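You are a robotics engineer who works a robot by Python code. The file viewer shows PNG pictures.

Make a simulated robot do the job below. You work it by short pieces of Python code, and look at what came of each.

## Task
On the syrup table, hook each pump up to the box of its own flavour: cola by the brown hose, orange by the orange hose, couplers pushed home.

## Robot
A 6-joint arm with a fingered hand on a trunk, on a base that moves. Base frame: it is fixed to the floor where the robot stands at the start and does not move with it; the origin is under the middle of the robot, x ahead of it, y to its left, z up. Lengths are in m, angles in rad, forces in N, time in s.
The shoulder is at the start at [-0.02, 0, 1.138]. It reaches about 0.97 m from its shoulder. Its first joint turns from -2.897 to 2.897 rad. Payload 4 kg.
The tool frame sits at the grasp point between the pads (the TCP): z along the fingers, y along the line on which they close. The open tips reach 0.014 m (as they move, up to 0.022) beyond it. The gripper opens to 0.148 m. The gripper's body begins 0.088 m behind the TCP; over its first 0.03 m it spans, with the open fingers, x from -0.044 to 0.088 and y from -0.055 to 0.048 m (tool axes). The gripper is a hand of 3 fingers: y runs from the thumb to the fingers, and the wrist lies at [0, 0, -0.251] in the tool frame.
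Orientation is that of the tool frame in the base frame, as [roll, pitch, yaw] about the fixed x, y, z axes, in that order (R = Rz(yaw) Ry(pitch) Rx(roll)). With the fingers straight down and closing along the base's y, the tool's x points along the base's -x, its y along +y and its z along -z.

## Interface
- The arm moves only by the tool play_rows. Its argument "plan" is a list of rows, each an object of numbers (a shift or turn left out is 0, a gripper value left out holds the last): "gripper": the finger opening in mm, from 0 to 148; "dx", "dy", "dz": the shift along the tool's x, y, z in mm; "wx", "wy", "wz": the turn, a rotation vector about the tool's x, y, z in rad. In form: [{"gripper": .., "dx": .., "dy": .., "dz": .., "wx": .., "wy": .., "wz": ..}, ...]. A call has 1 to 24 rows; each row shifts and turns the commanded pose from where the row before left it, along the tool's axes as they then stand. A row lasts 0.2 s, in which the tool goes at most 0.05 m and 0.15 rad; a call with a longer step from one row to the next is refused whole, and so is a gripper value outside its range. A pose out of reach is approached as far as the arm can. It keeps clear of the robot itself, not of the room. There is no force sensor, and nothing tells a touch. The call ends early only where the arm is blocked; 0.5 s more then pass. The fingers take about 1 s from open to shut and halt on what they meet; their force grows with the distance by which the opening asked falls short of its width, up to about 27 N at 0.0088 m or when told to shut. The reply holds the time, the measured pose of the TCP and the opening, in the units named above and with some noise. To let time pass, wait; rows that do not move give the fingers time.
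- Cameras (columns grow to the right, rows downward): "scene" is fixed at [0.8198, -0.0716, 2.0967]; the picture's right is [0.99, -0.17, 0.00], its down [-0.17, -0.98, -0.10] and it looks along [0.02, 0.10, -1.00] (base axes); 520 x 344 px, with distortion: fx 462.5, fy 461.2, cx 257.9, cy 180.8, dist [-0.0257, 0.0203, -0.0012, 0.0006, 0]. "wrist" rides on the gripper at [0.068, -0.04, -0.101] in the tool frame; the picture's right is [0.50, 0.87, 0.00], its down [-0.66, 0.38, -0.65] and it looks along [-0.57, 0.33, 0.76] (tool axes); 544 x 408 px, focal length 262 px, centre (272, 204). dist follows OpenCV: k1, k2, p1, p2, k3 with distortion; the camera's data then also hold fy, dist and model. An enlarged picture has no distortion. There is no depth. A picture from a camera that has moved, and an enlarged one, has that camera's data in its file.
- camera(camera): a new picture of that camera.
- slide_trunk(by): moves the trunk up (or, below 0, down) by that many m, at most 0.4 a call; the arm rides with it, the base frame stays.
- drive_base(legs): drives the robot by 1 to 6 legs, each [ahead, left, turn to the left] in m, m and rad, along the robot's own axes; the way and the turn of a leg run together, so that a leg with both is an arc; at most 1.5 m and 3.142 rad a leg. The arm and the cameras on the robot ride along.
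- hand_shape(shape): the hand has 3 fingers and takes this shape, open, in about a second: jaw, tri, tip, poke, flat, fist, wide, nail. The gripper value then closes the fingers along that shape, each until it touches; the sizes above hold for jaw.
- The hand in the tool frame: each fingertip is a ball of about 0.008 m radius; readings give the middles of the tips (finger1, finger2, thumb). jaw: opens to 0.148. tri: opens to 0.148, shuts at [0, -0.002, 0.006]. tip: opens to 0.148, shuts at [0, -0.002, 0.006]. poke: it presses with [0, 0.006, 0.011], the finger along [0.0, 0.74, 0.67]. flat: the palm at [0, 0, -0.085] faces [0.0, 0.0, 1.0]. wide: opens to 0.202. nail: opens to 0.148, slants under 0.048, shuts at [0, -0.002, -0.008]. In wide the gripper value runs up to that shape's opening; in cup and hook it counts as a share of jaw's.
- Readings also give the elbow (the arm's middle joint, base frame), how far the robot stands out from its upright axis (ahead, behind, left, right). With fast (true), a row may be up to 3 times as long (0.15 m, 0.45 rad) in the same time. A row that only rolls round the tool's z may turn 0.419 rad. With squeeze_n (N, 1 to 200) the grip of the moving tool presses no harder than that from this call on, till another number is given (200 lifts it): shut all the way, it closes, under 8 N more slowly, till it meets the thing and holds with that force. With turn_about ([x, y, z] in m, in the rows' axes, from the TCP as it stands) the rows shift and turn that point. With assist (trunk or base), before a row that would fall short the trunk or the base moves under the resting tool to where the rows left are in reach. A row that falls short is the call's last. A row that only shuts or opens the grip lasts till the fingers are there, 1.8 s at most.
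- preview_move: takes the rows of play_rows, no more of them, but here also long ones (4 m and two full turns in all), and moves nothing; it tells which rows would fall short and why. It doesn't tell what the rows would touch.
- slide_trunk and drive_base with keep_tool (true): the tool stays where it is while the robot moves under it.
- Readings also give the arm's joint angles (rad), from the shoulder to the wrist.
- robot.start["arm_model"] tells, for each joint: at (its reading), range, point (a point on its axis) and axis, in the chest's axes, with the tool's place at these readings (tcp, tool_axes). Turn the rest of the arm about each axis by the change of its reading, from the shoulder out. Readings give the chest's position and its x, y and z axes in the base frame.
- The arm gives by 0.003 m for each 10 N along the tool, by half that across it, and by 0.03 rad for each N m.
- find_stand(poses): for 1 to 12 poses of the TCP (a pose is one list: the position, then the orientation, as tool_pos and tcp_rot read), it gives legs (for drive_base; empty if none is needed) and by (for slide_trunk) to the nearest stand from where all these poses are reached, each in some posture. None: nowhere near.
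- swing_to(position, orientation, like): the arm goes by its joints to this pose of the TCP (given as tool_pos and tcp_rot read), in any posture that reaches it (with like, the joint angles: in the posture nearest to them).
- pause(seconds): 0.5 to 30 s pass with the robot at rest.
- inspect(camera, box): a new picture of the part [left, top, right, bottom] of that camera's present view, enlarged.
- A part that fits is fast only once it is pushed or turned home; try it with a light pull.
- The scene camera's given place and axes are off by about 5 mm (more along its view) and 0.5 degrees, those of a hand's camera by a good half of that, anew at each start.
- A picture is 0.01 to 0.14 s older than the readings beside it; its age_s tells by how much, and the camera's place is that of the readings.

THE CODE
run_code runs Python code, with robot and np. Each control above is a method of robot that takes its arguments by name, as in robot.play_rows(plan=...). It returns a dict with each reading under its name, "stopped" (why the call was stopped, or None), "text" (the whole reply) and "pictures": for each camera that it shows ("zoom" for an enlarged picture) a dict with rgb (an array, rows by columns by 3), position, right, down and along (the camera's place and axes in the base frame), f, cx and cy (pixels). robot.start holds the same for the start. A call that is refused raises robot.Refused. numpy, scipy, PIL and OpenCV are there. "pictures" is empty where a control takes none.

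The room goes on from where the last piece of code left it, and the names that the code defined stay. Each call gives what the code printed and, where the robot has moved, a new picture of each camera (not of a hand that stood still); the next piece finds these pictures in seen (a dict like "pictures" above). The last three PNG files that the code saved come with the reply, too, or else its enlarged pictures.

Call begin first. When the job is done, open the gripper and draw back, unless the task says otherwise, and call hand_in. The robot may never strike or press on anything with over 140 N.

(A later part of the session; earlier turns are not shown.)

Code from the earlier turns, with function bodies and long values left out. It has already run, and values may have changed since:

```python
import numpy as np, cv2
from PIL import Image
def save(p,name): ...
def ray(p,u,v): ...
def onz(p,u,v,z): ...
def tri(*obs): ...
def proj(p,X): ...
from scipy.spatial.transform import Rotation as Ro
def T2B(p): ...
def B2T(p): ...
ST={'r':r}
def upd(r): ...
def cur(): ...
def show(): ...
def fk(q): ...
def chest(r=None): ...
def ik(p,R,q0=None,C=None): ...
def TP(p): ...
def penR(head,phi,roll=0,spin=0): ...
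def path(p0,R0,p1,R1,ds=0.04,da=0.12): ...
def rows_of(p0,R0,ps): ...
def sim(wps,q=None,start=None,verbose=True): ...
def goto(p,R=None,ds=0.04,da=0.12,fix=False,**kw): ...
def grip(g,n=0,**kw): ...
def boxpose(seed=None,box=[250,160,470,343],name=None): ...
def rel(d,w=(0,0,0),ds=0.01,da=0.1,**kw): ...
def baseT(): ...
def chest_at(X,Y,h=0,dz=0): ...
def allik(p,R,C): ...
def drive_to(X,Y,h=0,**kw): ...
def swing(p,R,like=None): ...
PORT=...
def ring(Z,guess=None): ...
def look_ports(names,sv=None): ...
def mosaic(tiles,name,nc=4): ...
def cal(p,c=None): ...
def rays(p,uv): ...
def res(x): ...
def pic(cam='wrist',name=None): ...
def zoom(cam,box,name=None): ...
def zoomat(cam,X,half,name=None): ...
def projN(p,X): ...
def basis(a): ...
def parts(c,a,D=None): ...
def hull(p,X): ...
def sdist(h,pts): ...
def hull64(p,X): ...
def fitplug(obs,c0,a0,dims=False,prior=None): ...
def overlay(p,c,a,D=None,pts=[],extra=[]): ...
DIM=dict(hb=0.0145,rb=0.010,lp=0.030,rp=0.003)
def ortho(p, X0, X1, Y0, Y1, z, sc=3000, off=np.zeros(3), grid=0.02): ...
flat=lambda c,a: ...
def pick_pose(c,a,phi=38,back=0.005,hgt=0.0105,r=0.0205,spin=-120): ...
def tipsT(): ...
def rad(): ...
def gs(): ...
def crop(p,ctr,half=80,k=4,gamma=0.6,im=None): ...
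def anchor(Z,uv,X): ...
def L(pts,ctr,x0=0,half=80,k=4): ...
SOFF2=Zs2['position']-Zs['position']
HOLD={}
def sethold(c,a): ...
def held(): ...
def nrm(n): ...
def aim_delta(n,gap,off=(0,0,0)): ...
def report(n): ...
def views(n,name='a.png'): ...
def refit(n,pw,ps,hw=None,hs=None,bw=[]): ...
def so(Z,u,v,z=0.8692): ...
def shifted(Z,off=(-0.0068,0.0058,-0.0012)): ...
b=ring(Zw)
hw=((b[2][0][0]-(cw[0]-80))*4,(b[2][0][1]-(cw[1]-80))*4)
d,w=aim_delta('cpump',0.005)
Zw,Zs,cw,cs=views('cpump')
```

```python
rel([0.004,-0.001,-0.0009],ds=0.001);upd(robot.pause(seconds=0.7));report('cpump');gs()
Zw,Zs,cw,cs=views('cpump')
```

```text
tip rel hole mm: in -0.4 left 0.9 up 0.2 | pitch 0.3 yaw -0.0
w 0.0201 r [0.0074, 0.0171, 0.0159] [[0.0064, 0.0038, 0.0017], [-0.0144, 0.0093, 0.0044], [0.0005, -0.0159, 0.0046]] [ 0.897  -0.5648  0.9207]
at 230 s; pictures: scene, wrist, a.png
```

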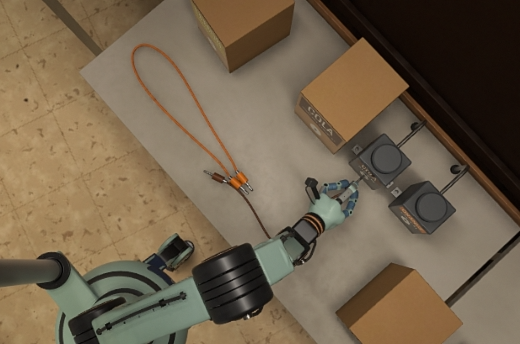

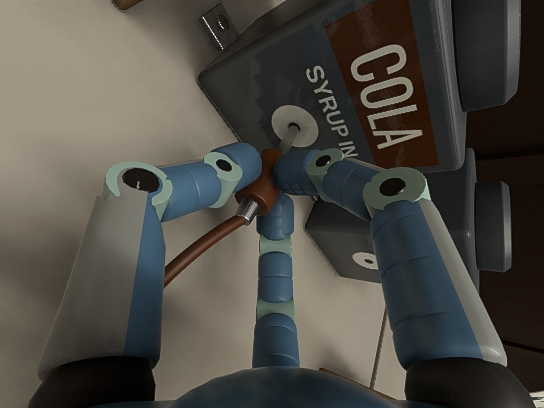

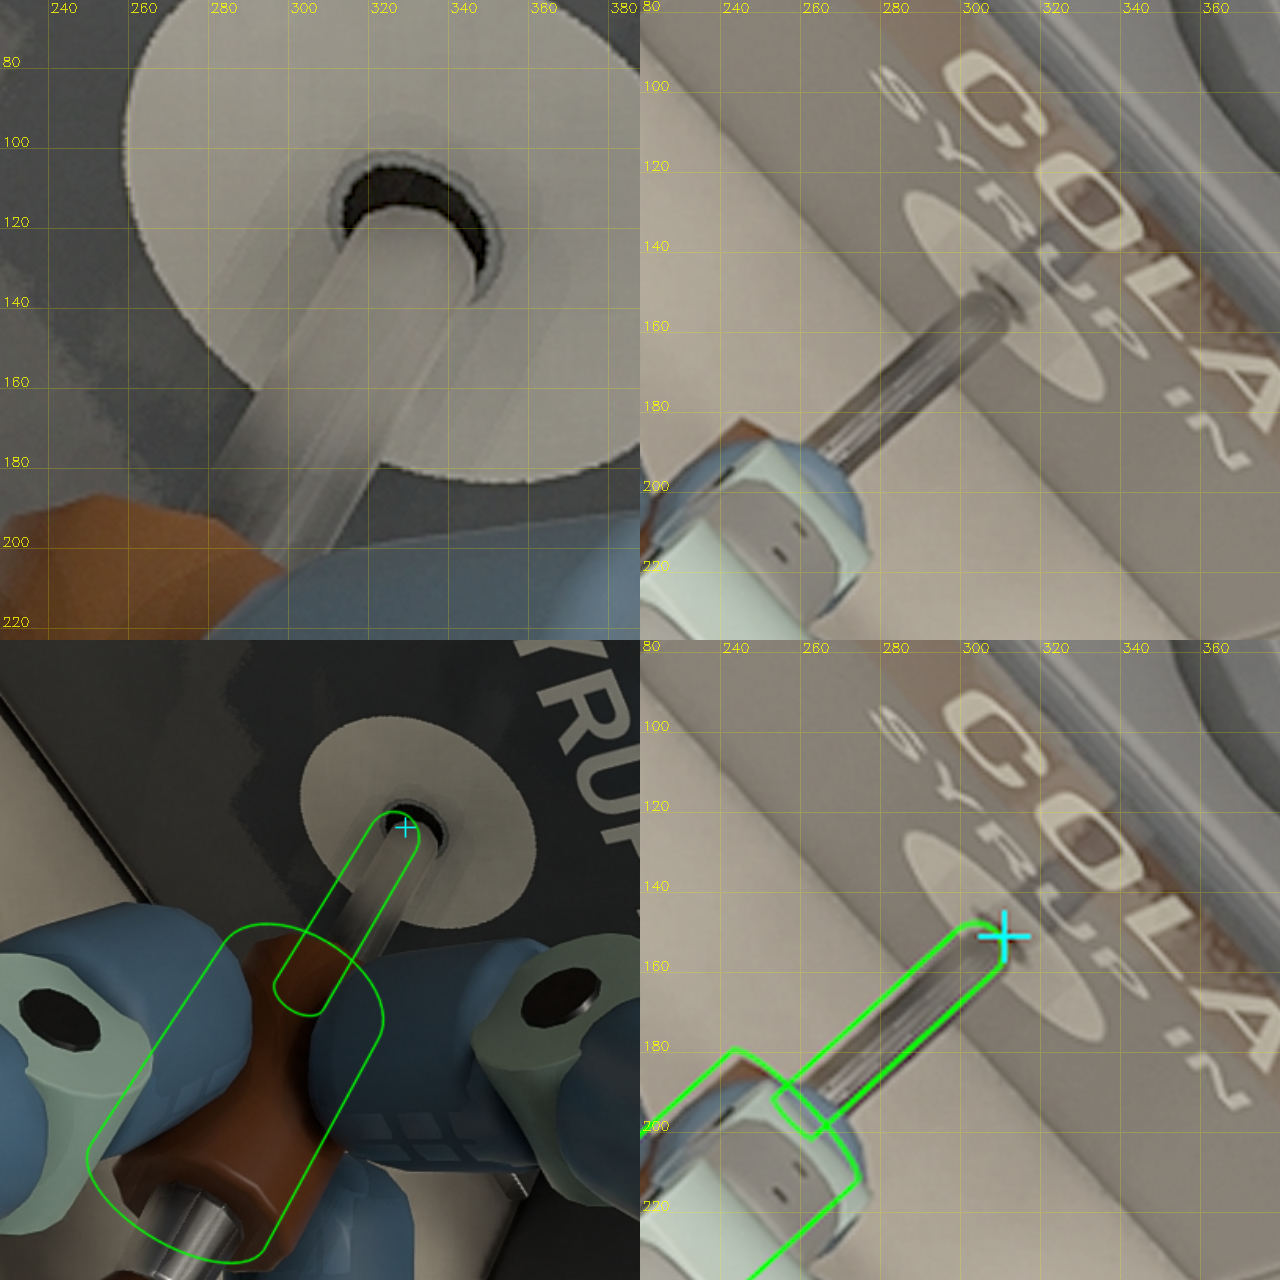

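```python
WBOX=[215,95,345,225]
def snap(n):
    Zw=zoom('wrist',WBOX);Zs=zoomat('scene',PORT[n]-nrm(n)*0.012,0.05)
    return [np.asarray(Zw['rgb']).astype(np.uint8),cv2.resize(np.asarray(Zs['rgb']).astype(np.uint8)[:,29:491],(544,408))]
nn=nrm('cpump');tiles=[]
for i in range(2):
    rel(nn*0.003,ds=0.001);gs();tiles+=snap('cpump')
    if ST['r']['gripper_width']<0.017: break
mosaic(tiles,'a.png',2)
```

```text
w 0.0206 r [0.0074, 0.0171, 0.0161] [[0.0064, 0.0038, 0.0017], [-0.0144, 0.0093, 0.0044], [0.0002, -0.0161, 0.0035]] [ 0.9004 -0.5655  0.9196]
w 0.0201 r [0.0074, 0.0171, 0.0162] [[0.0064, 0.0038, 0.0017], [-0.0144, 0.0093, 0.0044], [0.0006, -0.0162, 0.0045]] [ 0.9026 -0.5653  0.9199]
at 233 s; pictures: scene, wrist, a.png
```

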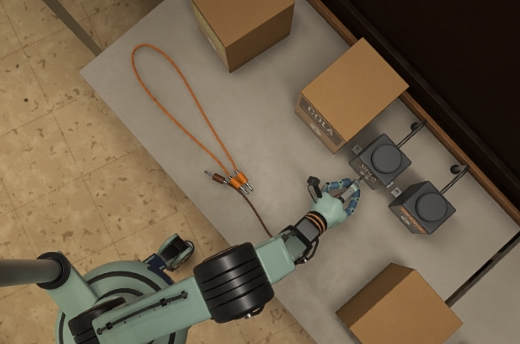

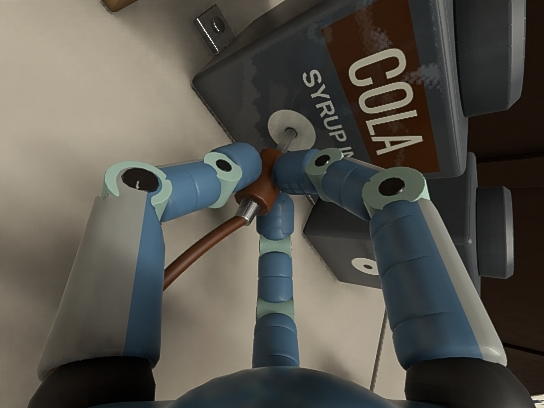

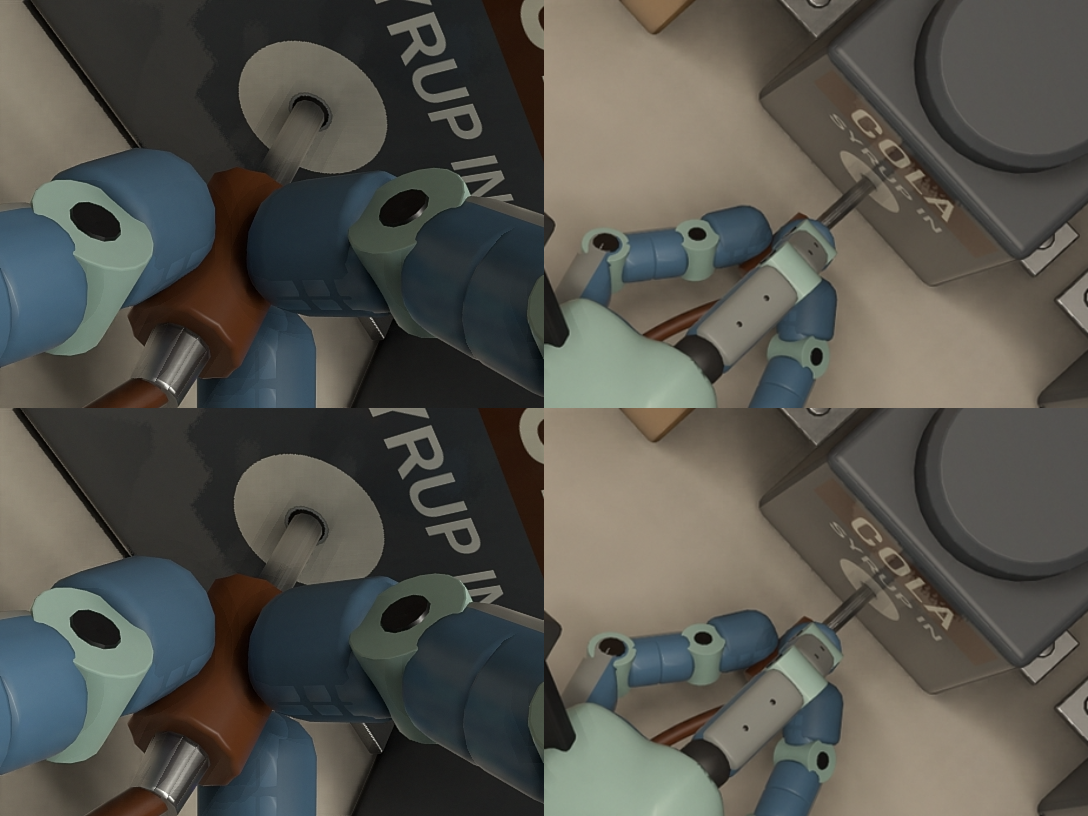

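```python
tiles=[]
for i in range(3):
    rel(nn*0.005,ds=0.001);gs();report('cpump');tiles+=snap('cpump')
    if ST['r']['gripper_width']<0.017: break
mosaic(tiles,'a.png',2)
```

```text
w 0.02 r [0.0074, 0.0171, 0.0162] [[0.0064, 0.0038, 0.0017], [-0.0144, 0.0093, 0.0044], [0.0006, -0.0162, 0.0045]] [ 0.9068 -0.5664  0.9204]
tip rel hole mm: in 9.4 left -0.9 up -0.1 | pitch 0.3 yaw -0.0
w 0.0207 r [0.0076, 0.0167, 0.0154] [[0.0067, 0.0036, 0.0], [-0.0147, 0.008, 0.0055], [-0.0007, -0.0154, 0.0042]] [ 0.9108 -0.566   0.9196]
tip rel hole mm: in 13.4 left -0.4 up -0.9 | pitch 0.3 yaw 0.1
w 0.0211 r [0.0076, 0.0167, 0.0154] [[0.0067, 0.0036, 0.0], [-0.0147, 0.008, 0.0055], [-0.0007, -0.0154, 0.0042]] [ 0.9155 -0.5643  0.9191]
tip rel hole mm: in 18.1 left 1.2 up -1.3 | pitch 0.3 yaw 0.0
at 237 s; pictures: scene, wrist, a.png
```

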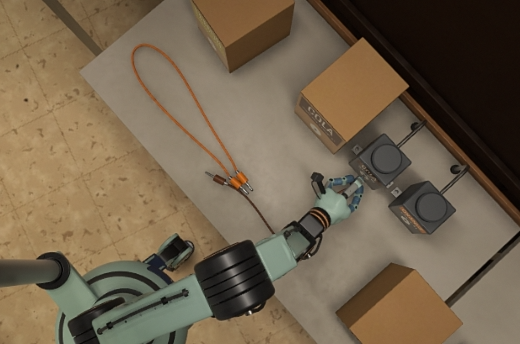

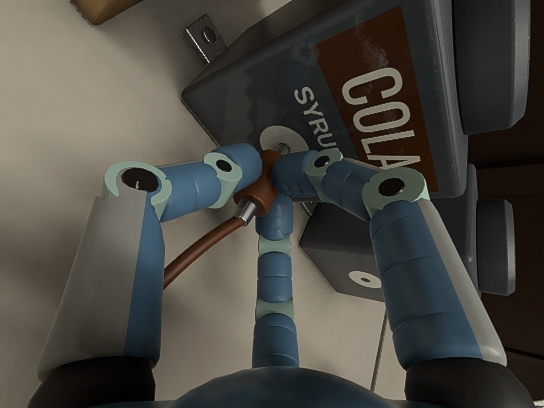

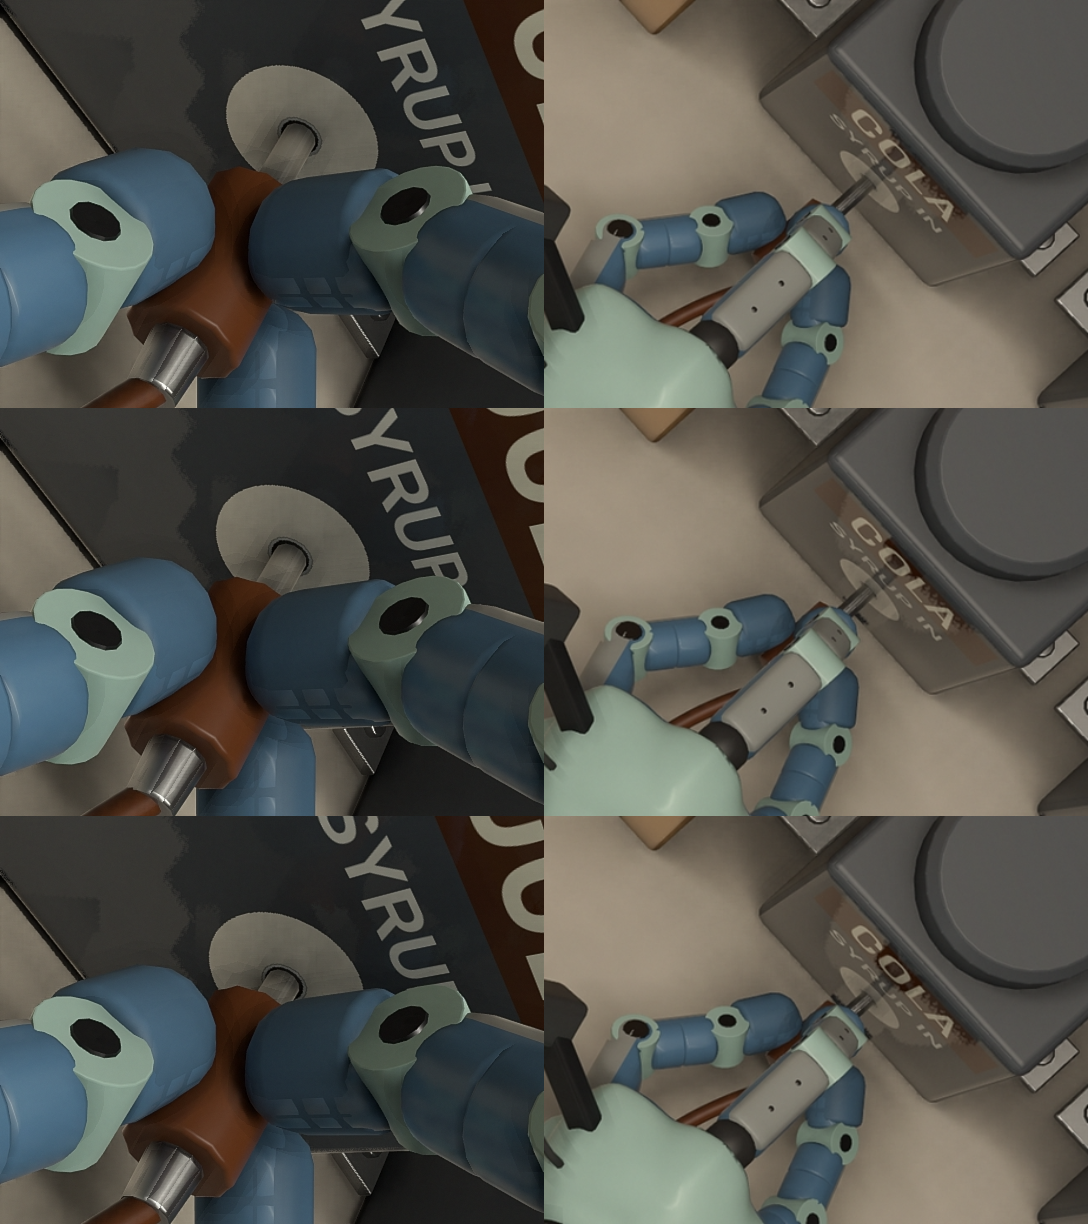

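```python
tiles=[]
for i in range(3):
    rel(nn*0.005,ds=0.001);gs();report('cpump');tiles+=snap('cpump')
    if ST['r']['gripper_width']<0.017: break
mosaic(tiles,'a.png',2)
```

```text
w 0.0212 r [0.0072, 0.0172, 0.0154] [[0.0061, 0.0038, 0.0009], [-0.0151, 0.0083, 0.0054], [-0.0007, -0.0154, 0.0042]] [ 0.918  -0.5658  0.9195]
tip rel hole mm: in 20.6 left -0.6 up -1.1 | pitch 0.2 yaw -0.1
w 0.022 r [0.0072, 0.0168, 0.0154] [[0.0061, 0.0038, 0.0009], [-0.0147, 0.0082, 0.004], [-0.0007, -0.0154, 0.0042]] [ 0.9215 -0.5639  0.921 ]
tip rel hole mm: in 24.1 left 1.3 up 0.3 | pitch 0.1 yaw -0.2
w 0.022 r [0.0072, 0.0168, 0.0154] [[0.0061, 0.0038, 0.0009], [-0.0147, 0.0082, 0.004], [-0.0007, -0.0154, 0.0042]] [ 0.9262 -0.5643  0.9206]
tip rel hole mm: in 28.8 left 0.9 up -0.0 | pitch 0.1 yaw -0.2
at 242 s; pictures: scene, wrist, a.png
```

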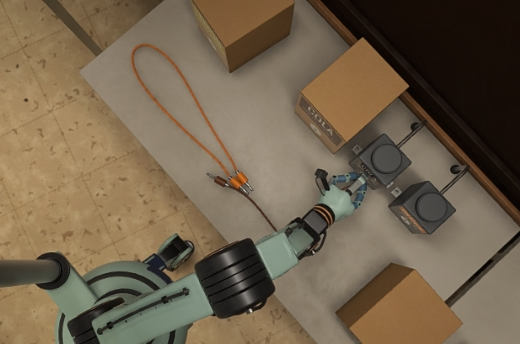

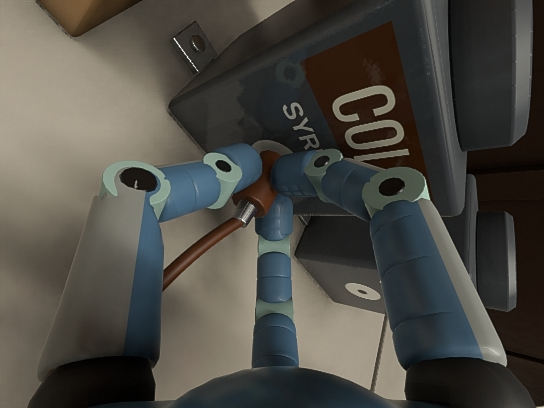

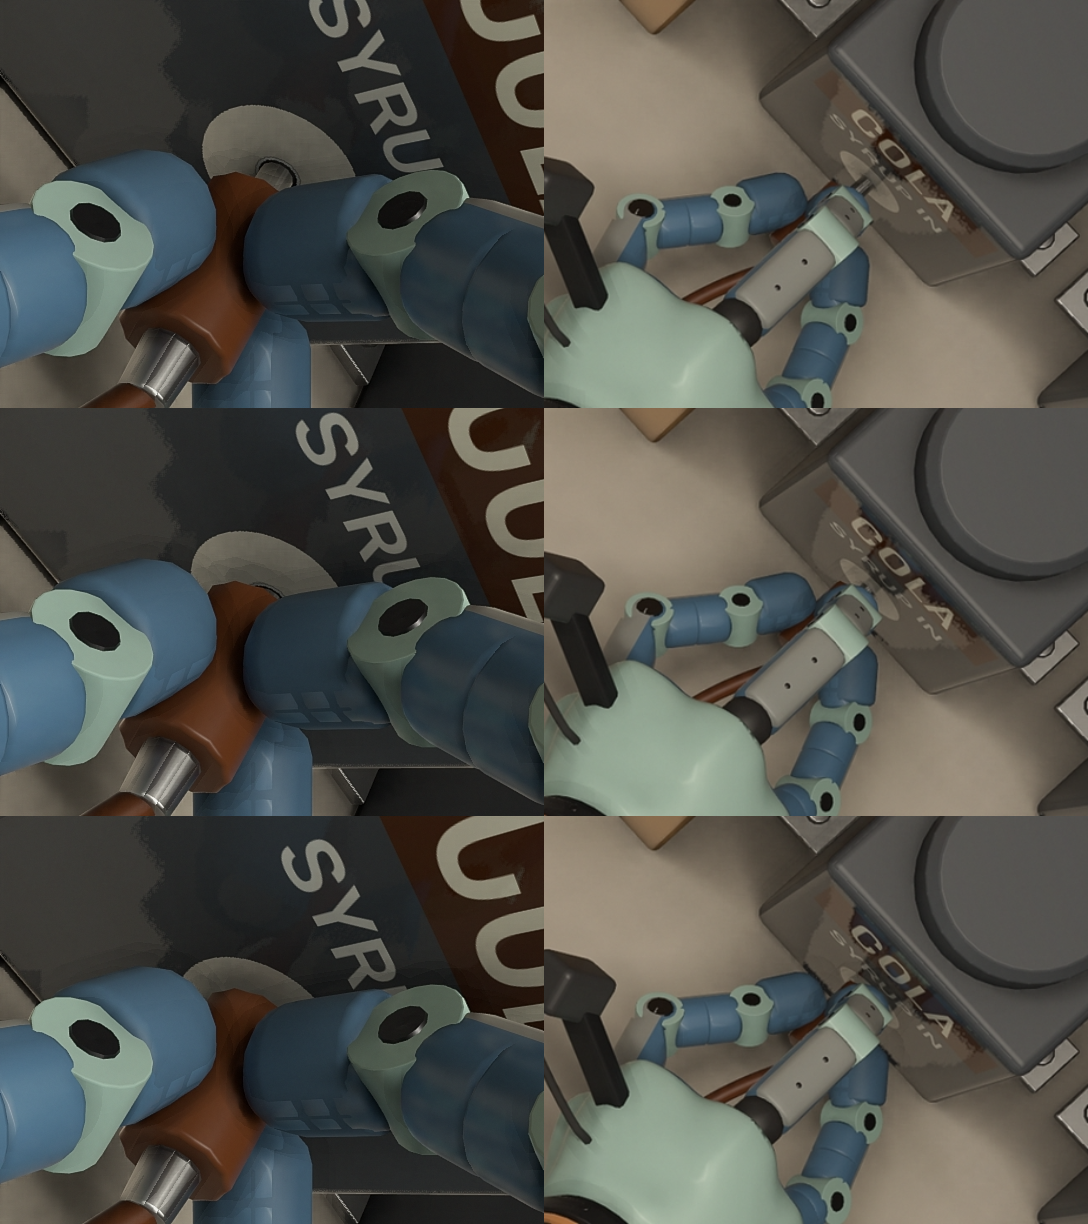

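```python
tiles=[]
for i in range(3):
    rel(nn*0.003,ds=0.001);gs();report('cpump');tiles+=snap('cpump')
    if ST['r']['gripper_width']<0.017: break
mosaic(tiles,'a.png',2)
```

```text
w 0.0221 r [0.0072, 0.0168, 0.0154] [[0.0061, 0.0038, 0.0009], [-0.0147, 0.0082, 0.004], [-0.0007, -0.0154, 0.0042]] [ 0.9284 -0.5661  0.9204]
tip rel hole mm: in 31.0 left -0.9 up -0.2 | pitch 0.1 yaw -0.1
w 0.0228 r [0.0077, 0.0168, 0.0154] [[0.0071, 0.0031, -0.0002], [-0.0147, 0.0082, 0.004], [-0.0007, -0.0154, 0.0042]] [ 0.9289 -0.5649  0.9196]
tip rel hole mm: in 31.5 left 0.3 up -1.2 | pitch -0.0 yaw -0.1
w 0.02 r [0.0012, 0.0098, 0.0114] [[0.0011, 0.0005, -0.0021], [-0.0045, 0.0087, 0.0015], [0.0002, -0.0114, 0.0023]] [ 0.9363 -0.5646  0.924 ]
tip rel hole mm: in 38.9 left 0.5 up 3.5 | pitch 0.3 yaw -0.1
at 245 s; pictures: scene, wrist, a.png
```

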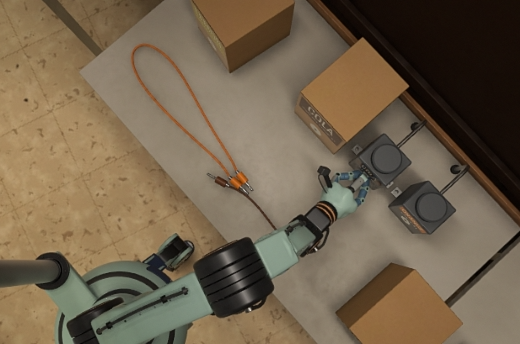

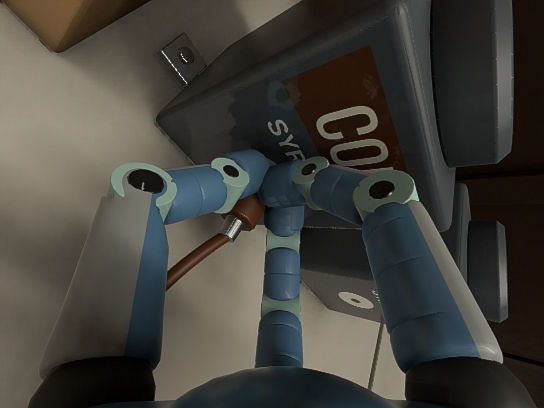

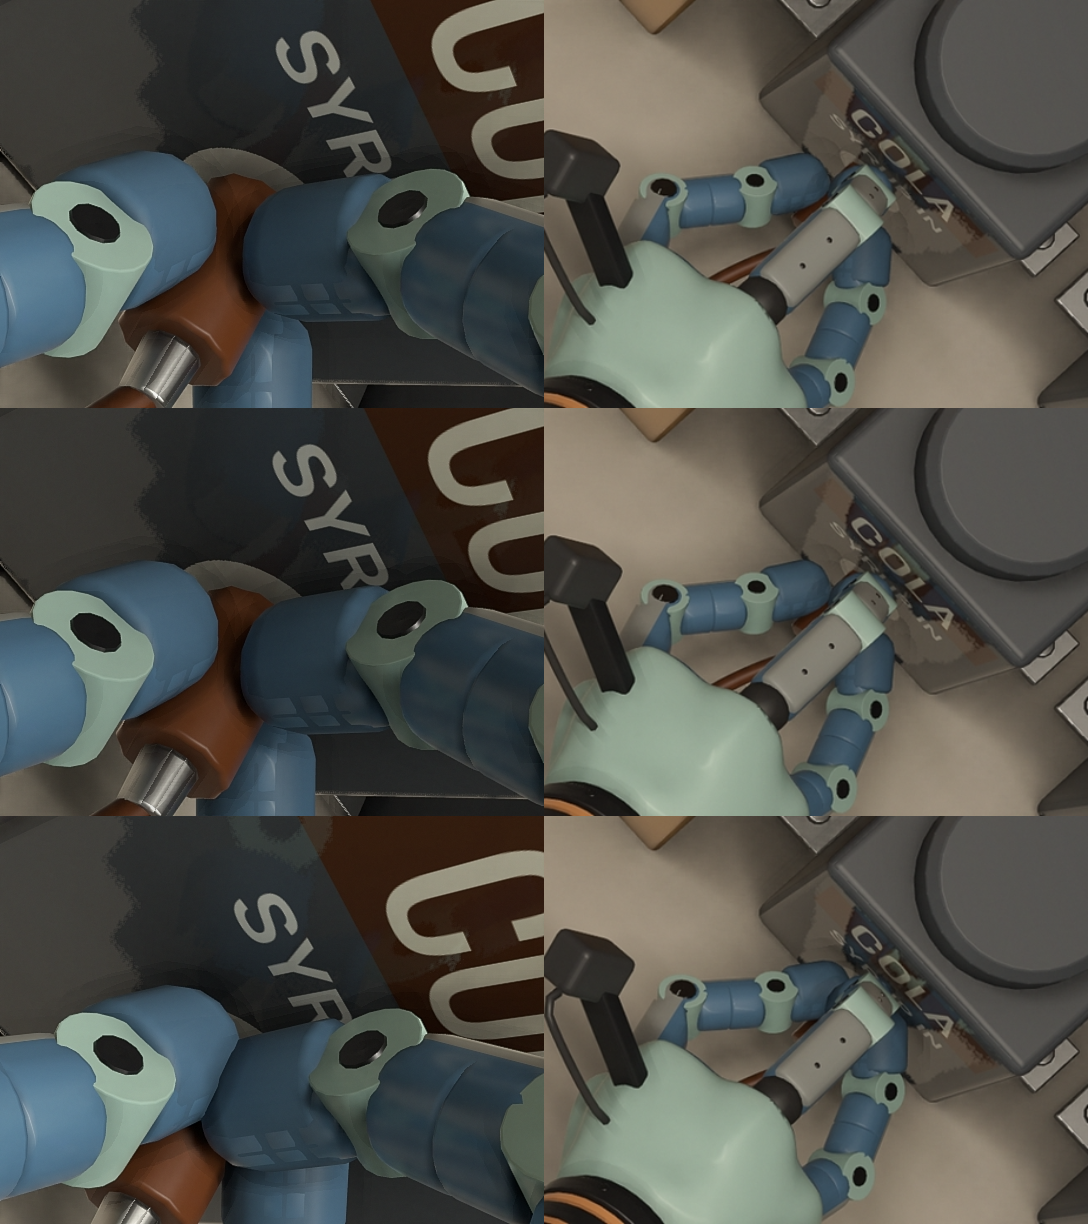

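```python
def relg(d,g,n=4,w=(0,0,0)):
    p0,R0=cur();R1=Ro.from_rotvec(w).as_matrix()@R0;rv=Ro.from_matrix(R0.T@R1).as_rotvec()
    rows=rows_of(p0,R0,[(p0+np.array(d)*i/n,R0@Ro.from_rotvec(rv*i/n).as_matrix()) for i in range(1,n+1)])
    rows[0]['gripper']=float(g);return upd(robot.play_rows(plan=rows))
relg([-0.009,0,0.002],24,3);gs()
relg([-0.008,0,0.0],36,3);gs()
rel([-0.03,0,0.01],ds=0.008);grip(60,2);upd(robot.pause(seconds=0.5));gs()
ch=PORT['cpump']-nn*DIM['hb']
Zw=zoomat('wrist',ch,0.03);Zs=zoomat('scene',ch,0.04);Zs=shifted(Zs,SOFF2)
mosaic([np.asarray(Zw['rgb']).astype(np.uint8),cv2.resize(np.asarray(Zs['rgb']).astype(np.uint8),(612,408))[:,34:578],overlay(Zw,ch,nn),cv2.resize(overlay(Zs,ch,nn),(612,408))[:,34:578]],'a.png',2)
```

```text
w 0.0244 r [0.014, 0.0202, 0.0209] [[0.0124, 0.0065, 0.0026], [-0.018, 0.0092, 0.0056], [0.0, -0.0209, 0.0052]] [ 0.9303 -0.5641  0.9211]
w 0.0373 r [0.029, 0.0255, 0.0261] [[0.0248, 0.0151, 0.0046], [-0.022, 0.0129, 0.0063], [0.0004, -0.0261, 0.0062]] [ 0.9202 -0.5652  0.9195]
w 0.0598 r [0.0379, 0.0379, 0.0379] [[0.0328, 0.019, 0.0063], [-0.0325, 0.0195, 0.0058], [-0.0001, -0.0379, 0.0058]] [ 0.8967 -0.5662  0.9322]
at 251 s; pictures: scene, wrist, a.png
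```

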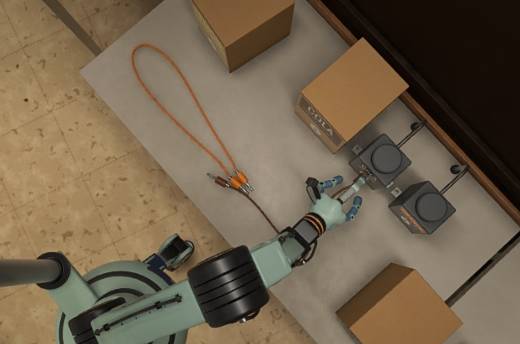

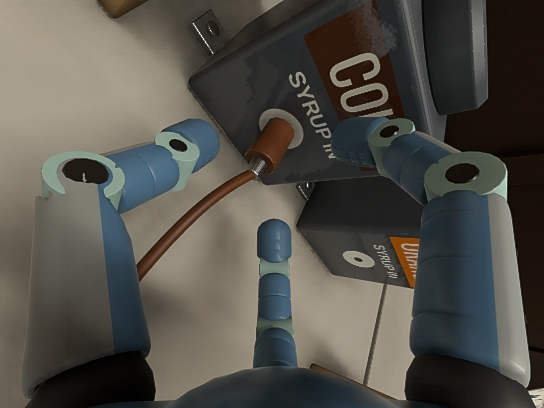

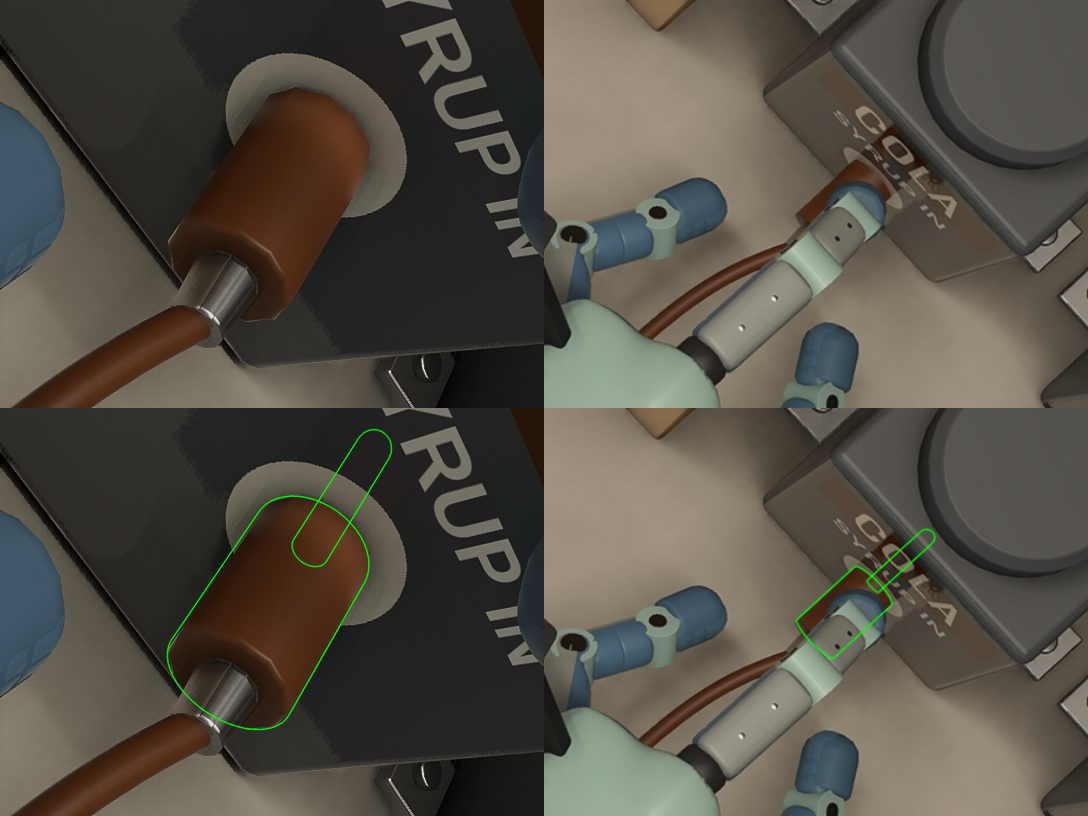

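```python
goto([0.84,-0.62,1.02],penR(0,35,0,-120))
def avgzoom(cam,X,half,n=4):
    Zs=[zoomat(cam,X,half) for i in range(n)];Z=dict(Zs[0]);Z['rgb']=np.mean([np.asarray(z['rgb'],float) for z in Zs],0).astype(np.uint8);return Z
Zs=shifted(zoomat('scene',ch,0.04),SOFF2);cs=proj(Zs,ch)
mosaic([crop(Zs,cs,half=60,k=5),crop(Zs,cs,half=60,k=5,im=overlay(Zs,ch,nn))],'a.png',2)
Zs=shifted(zoomat('scene',[0.68,-0.35,0.869],0.08,'b.png'))
```

```text
at 252 s; pictures: scene, wrist, a.png, b.png
```

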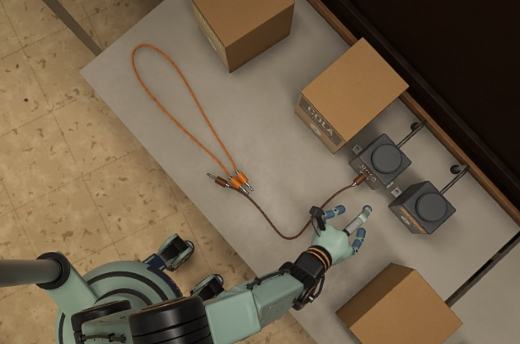

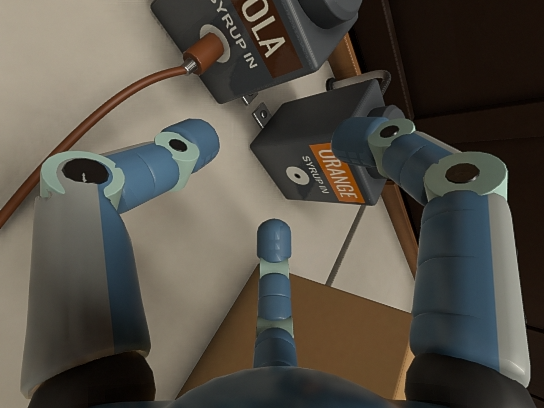

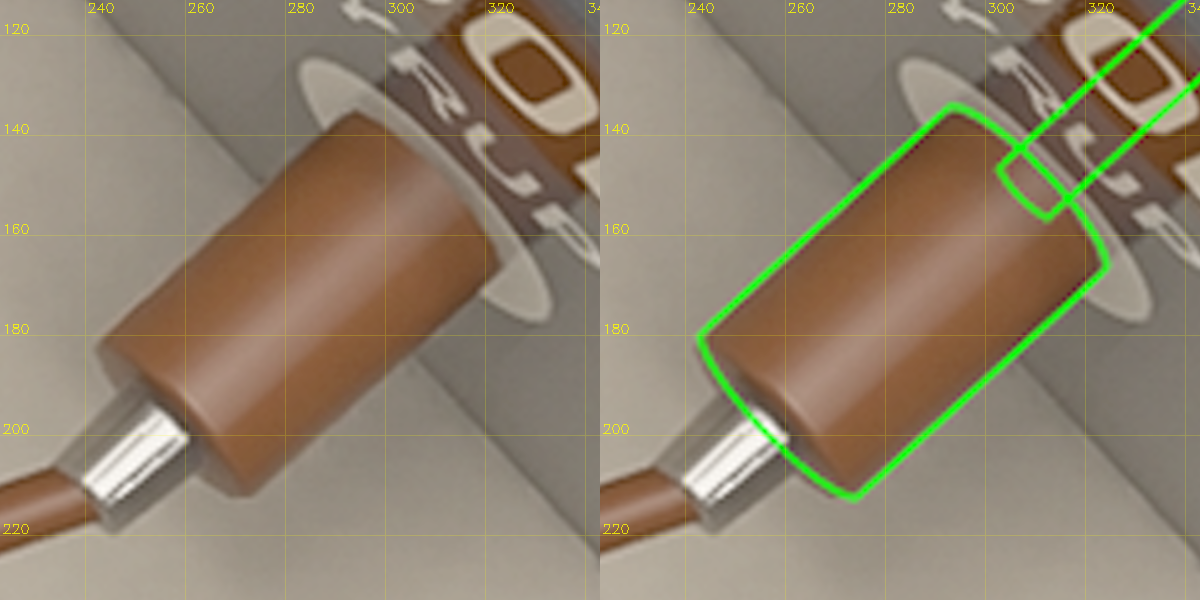

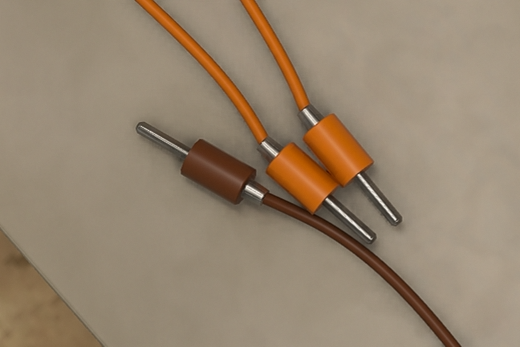

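```python
Image.fromarray(ortho(Zs,0.60,0.78,-0.46,-0.24,0.869,sc=4000)).save('a.png')
for nm,t,f in [('b1',(142,128),(262,197)),('o1',(370,237),(265,144)),('o2',(396,218),(306,109))]:
    t,f=onz(Zs,*t,0.8692),onz(Zs,*f,0.8692);a=(t-f)/np.linalg.norm(t-f);print(nm,t-a*0.0415,np.degrees(np.arctan2(a[1],a[0])))
```

```text
b1 [ 0.6587 -0.3309  0.8692] 108.8776963994629
o1 [ 0.6867 -0.3592  0.8692] -82.76014380355335
o2 [ 0.7081 -0.3602  0.8692] -91.71503433984861
at 252 s; pictures: a.png
```

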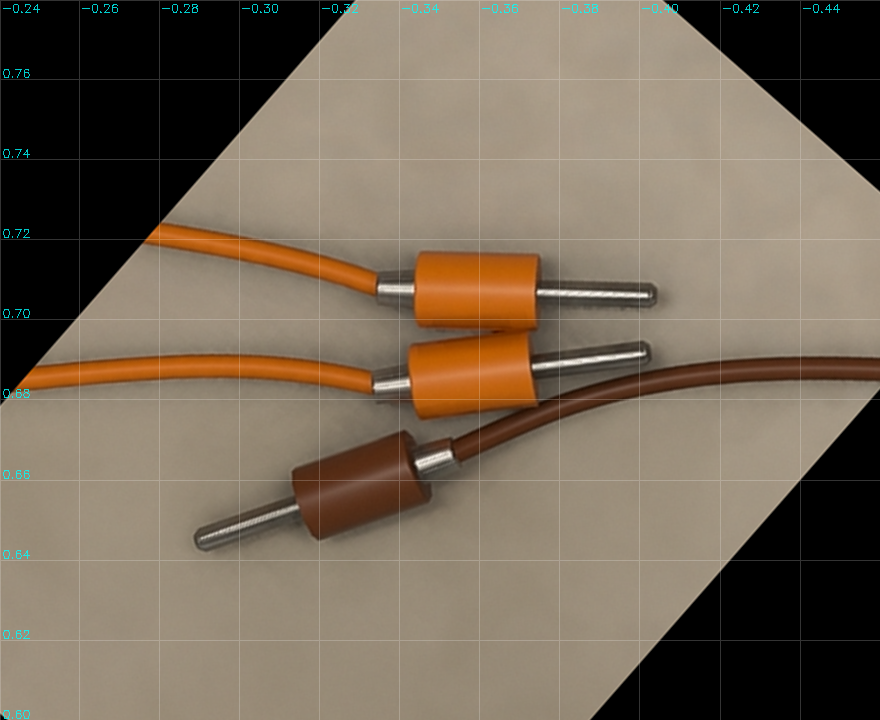

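```python
Rk=penR(90,72,0,0)
wps=[([0.76,-0.45,1.0],penR(45,45,0,-150)),([0.68,-0.33,0.97],penR(90,60,0,-250)),([0.671,-0.311,0.94],Rk),([0.671,-0.311,0.895],Rk)]
sim(wps+[([0.671,-0.311,0.876],Rk),([0.63,-0.325,0.876],Rk)])
```

```text
[ 0.76 -0.45  1.  ] q [ 0.35  0.3   0.    2.26 -1.64 -0.74  1.22] err 0.0000 jump 0.09 min|q5| 0.64
[ 0.68 -0.33  0.97] q [ 0.02  0.31  0.    2.18 -2.31 -0.74 -0.36] err 0.0000 jump 0.11 min|q5| 0.74
[ 0.671 -0.311  0.94 ] q [-0.15  0.32  0.    2.19 -2.55 -0.54 -1.94] err 0.0000 jump 0.10 min|q5| 0.54
[ 0.671 -0.311  0.895] q [-0.15  0.43  0.    2.2  -2.41 -0.45 -2.09] err 0.0000 jump 0.08 min|q5| 0.45
[ 0.671 -0.311  0.876] q [-0.15  0.48  0.    2.2  -2.34 -0.41 -2.17] err 0.0000 jump 0.08 min|q5| 0.41
[ 0.63  -0.325  0.876] q [-0.13  0.43  0.    2.34 -2.19 -0.37 -2.36] err 0.0000 jump 0.10 min|q5| 0.37
at 252 s; pictures: none, as the robot has not moved
```

```python
for p,R in wps[:3]: goto(p,R)
upd(robot.hand_shape(shape='poke'));upd(robot.pause(seconds=1))
def tip_to(X,ds=0.005):
    p,R=cur();return rel(np.array(X)-(p+R@np.array([0,0,0.0065])),ds=ds)
tip_to([0.671,-0.305,0.895],0.01);upd(robot.pause(seconds=0.5));tip_to([0.671,-0.305,0.873],0.004);gs();print(tipsT())
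pic('wrist','a.png')
rel([-0.008,-0.010,0],ds=0.003);pic('wrist','b.png')
rel([-0.022,-0.012,0],ds=0.003);gs()
```

```text
w 0.0001 r [0.0194, 0.0194, 0.0007] [[0.0165, 0.0102, -0.0322], [-0.0164, 0.0104, -0.0333], [-0.0005, -0.0005, 0.0052]] [ 0.6703 -0.3062  0.8784]
[[ 0.687  -0.3259  0.9057]
 [ 0.6541 -0.3265  0.907 ]
 [ 0.6697 -0.3041  0.8736]]
w 0.0001 r [0.0194, 0.0194, 0.0007] [[0.0165, 0.0102, -0.0322], [-0.0164, 0.0104, -0.0333], [-0.0005, -0.0005, 0.0052]] [ 0.6426 -0.3287  0.8789]
at 272 s; pictures: scene, wrist, a.png, b.png
```

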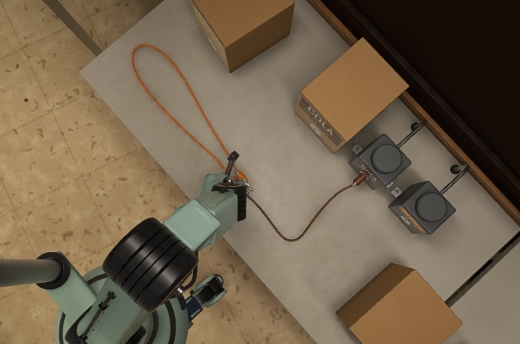

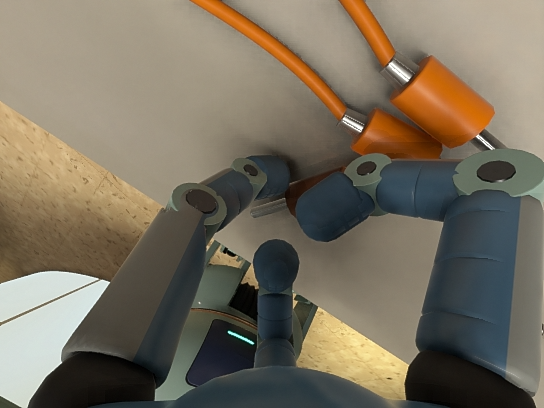

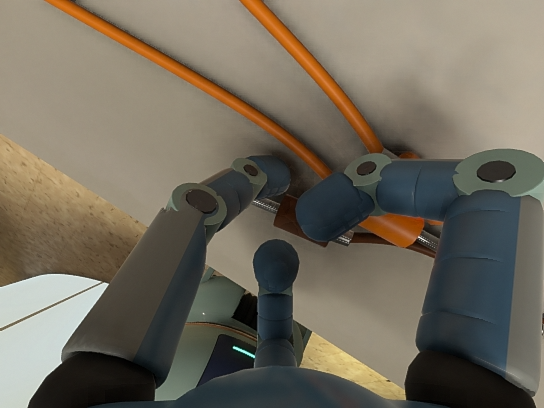

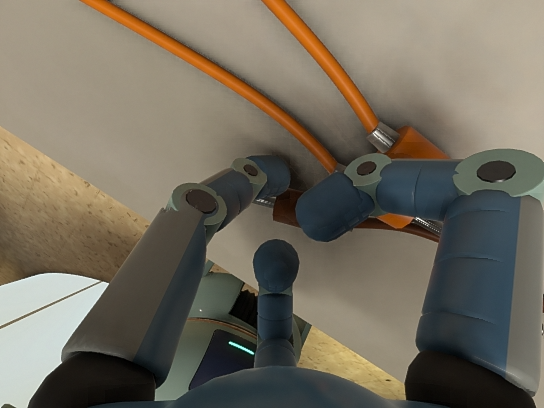

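```python
rel([0.002,0.004,0.0],ds=0.003);rel([0,0,0.05],ds=0.01)
goto([0.70,-0.24,0.99],Rk)
Zw=zoomat('wrist',[0.66,-0.35,0.869],0.08,'b.png')
Image.fromarray(ortho(Zw,0.58,0.76,-0.46,-0.24,0.869,sc=4000)).save('a.png')
```

```text
at 275 s; pictures: scene, wrist, b.png, a.png
```

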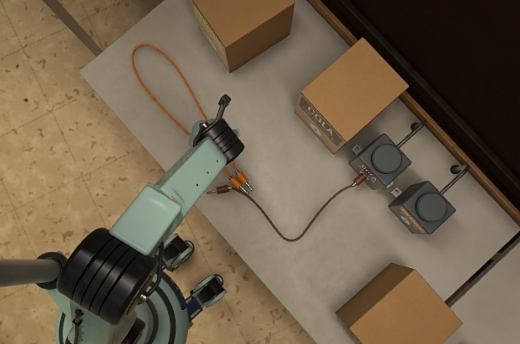

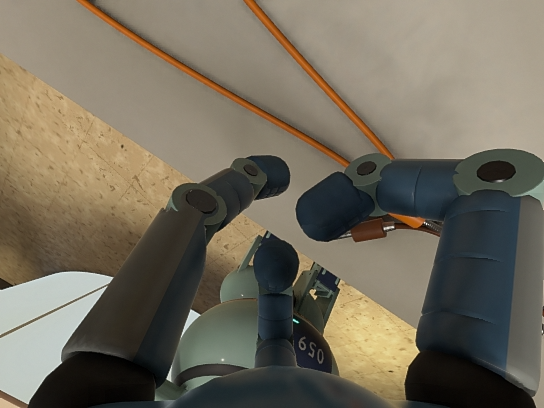

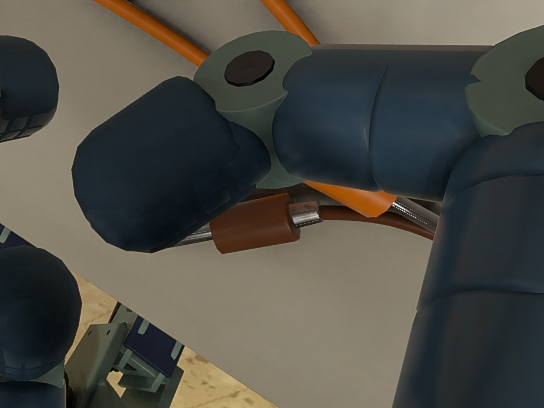

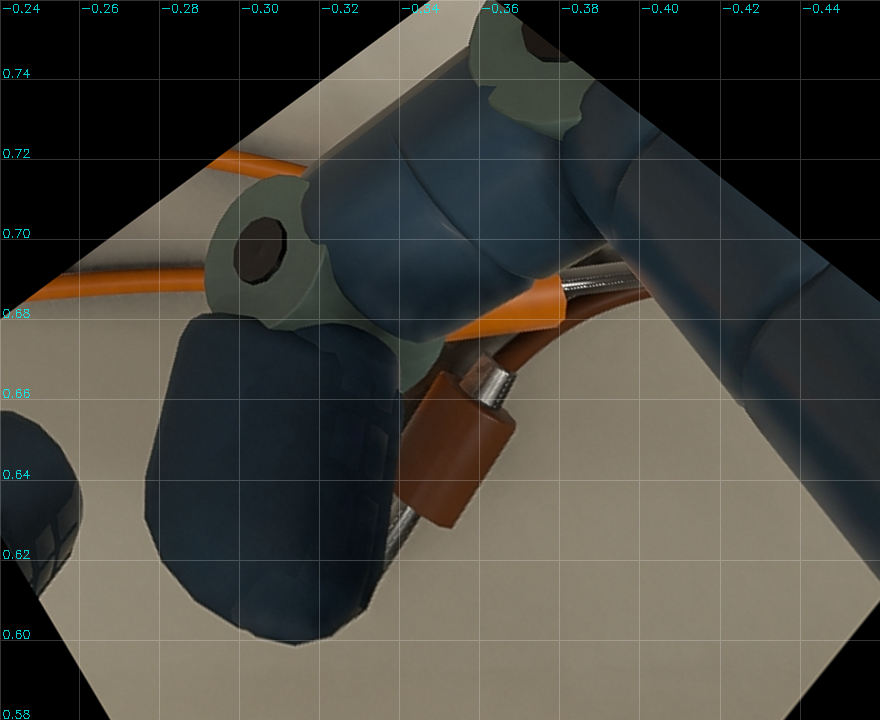

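```python
goto([0.661,-0.328,0.91],Rk);tip_to([0.661,-0.325,0.895],0.01);upd(robot.pause(seconds=0.5));tip_to([0.661,-0.325,0.873],0.004);print(tipsT()[2])
rel([0.0,-0.04,0],ds=0.004);pic('wrist','a.png')
rel([0.004,-0.04,0],ds=0.004);pic('wrist','b.png');print(tipsT()[2])
```

```text
[ 0.6587 -0.3262  0.8723]
[ 0.6636 -0.4065  0.8716]
at 284 s; pictures: scene, wrist, a.png, b.png
```

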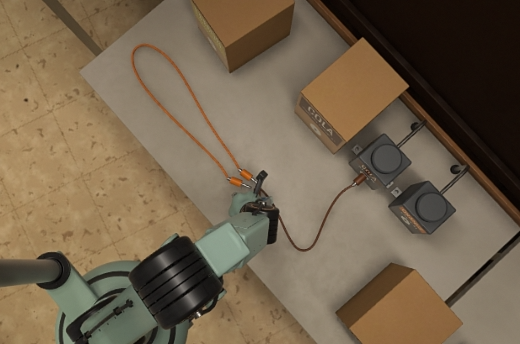

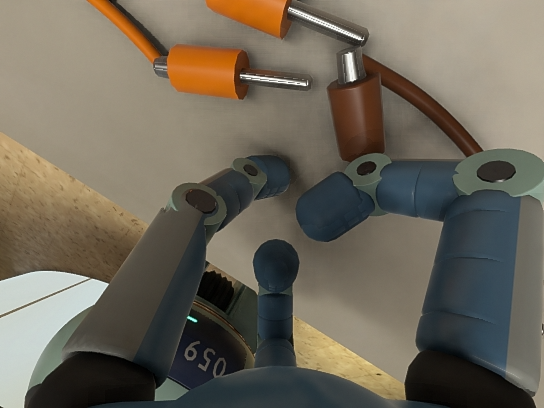

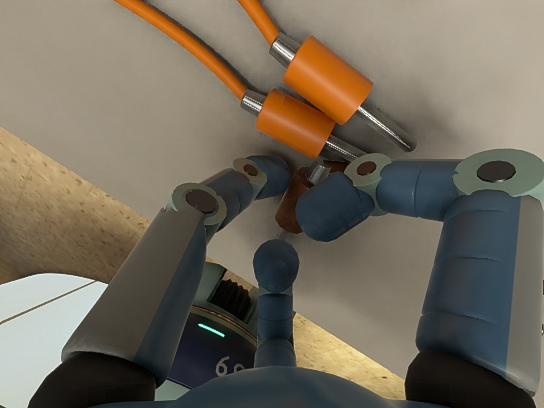

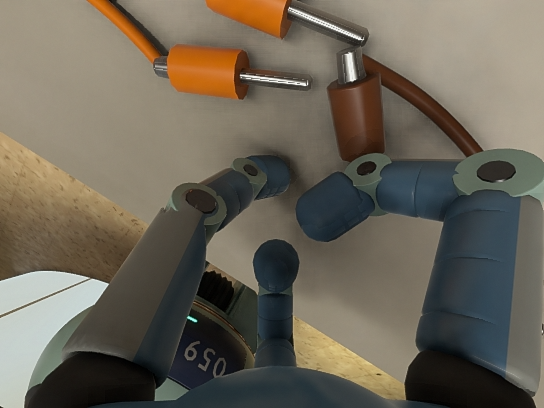

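```python
rel([0,0.004,0.0],ds=0.003);rel([0,0,0.06],ds=0.01)
goto([0.66,-0.18,1.0],Rk)
Zs=shifted(zoomat('scene',[0.72,-0.44,0.869],0.13,'b.png'))
Image.fromarray(ortho(Zs,0.58,0.84,-0.60,-0.28,0.869,sc=3000)).save('a.png')
```

```text
at 288 s; pictures: scene, wrist, b.png, a.png
```

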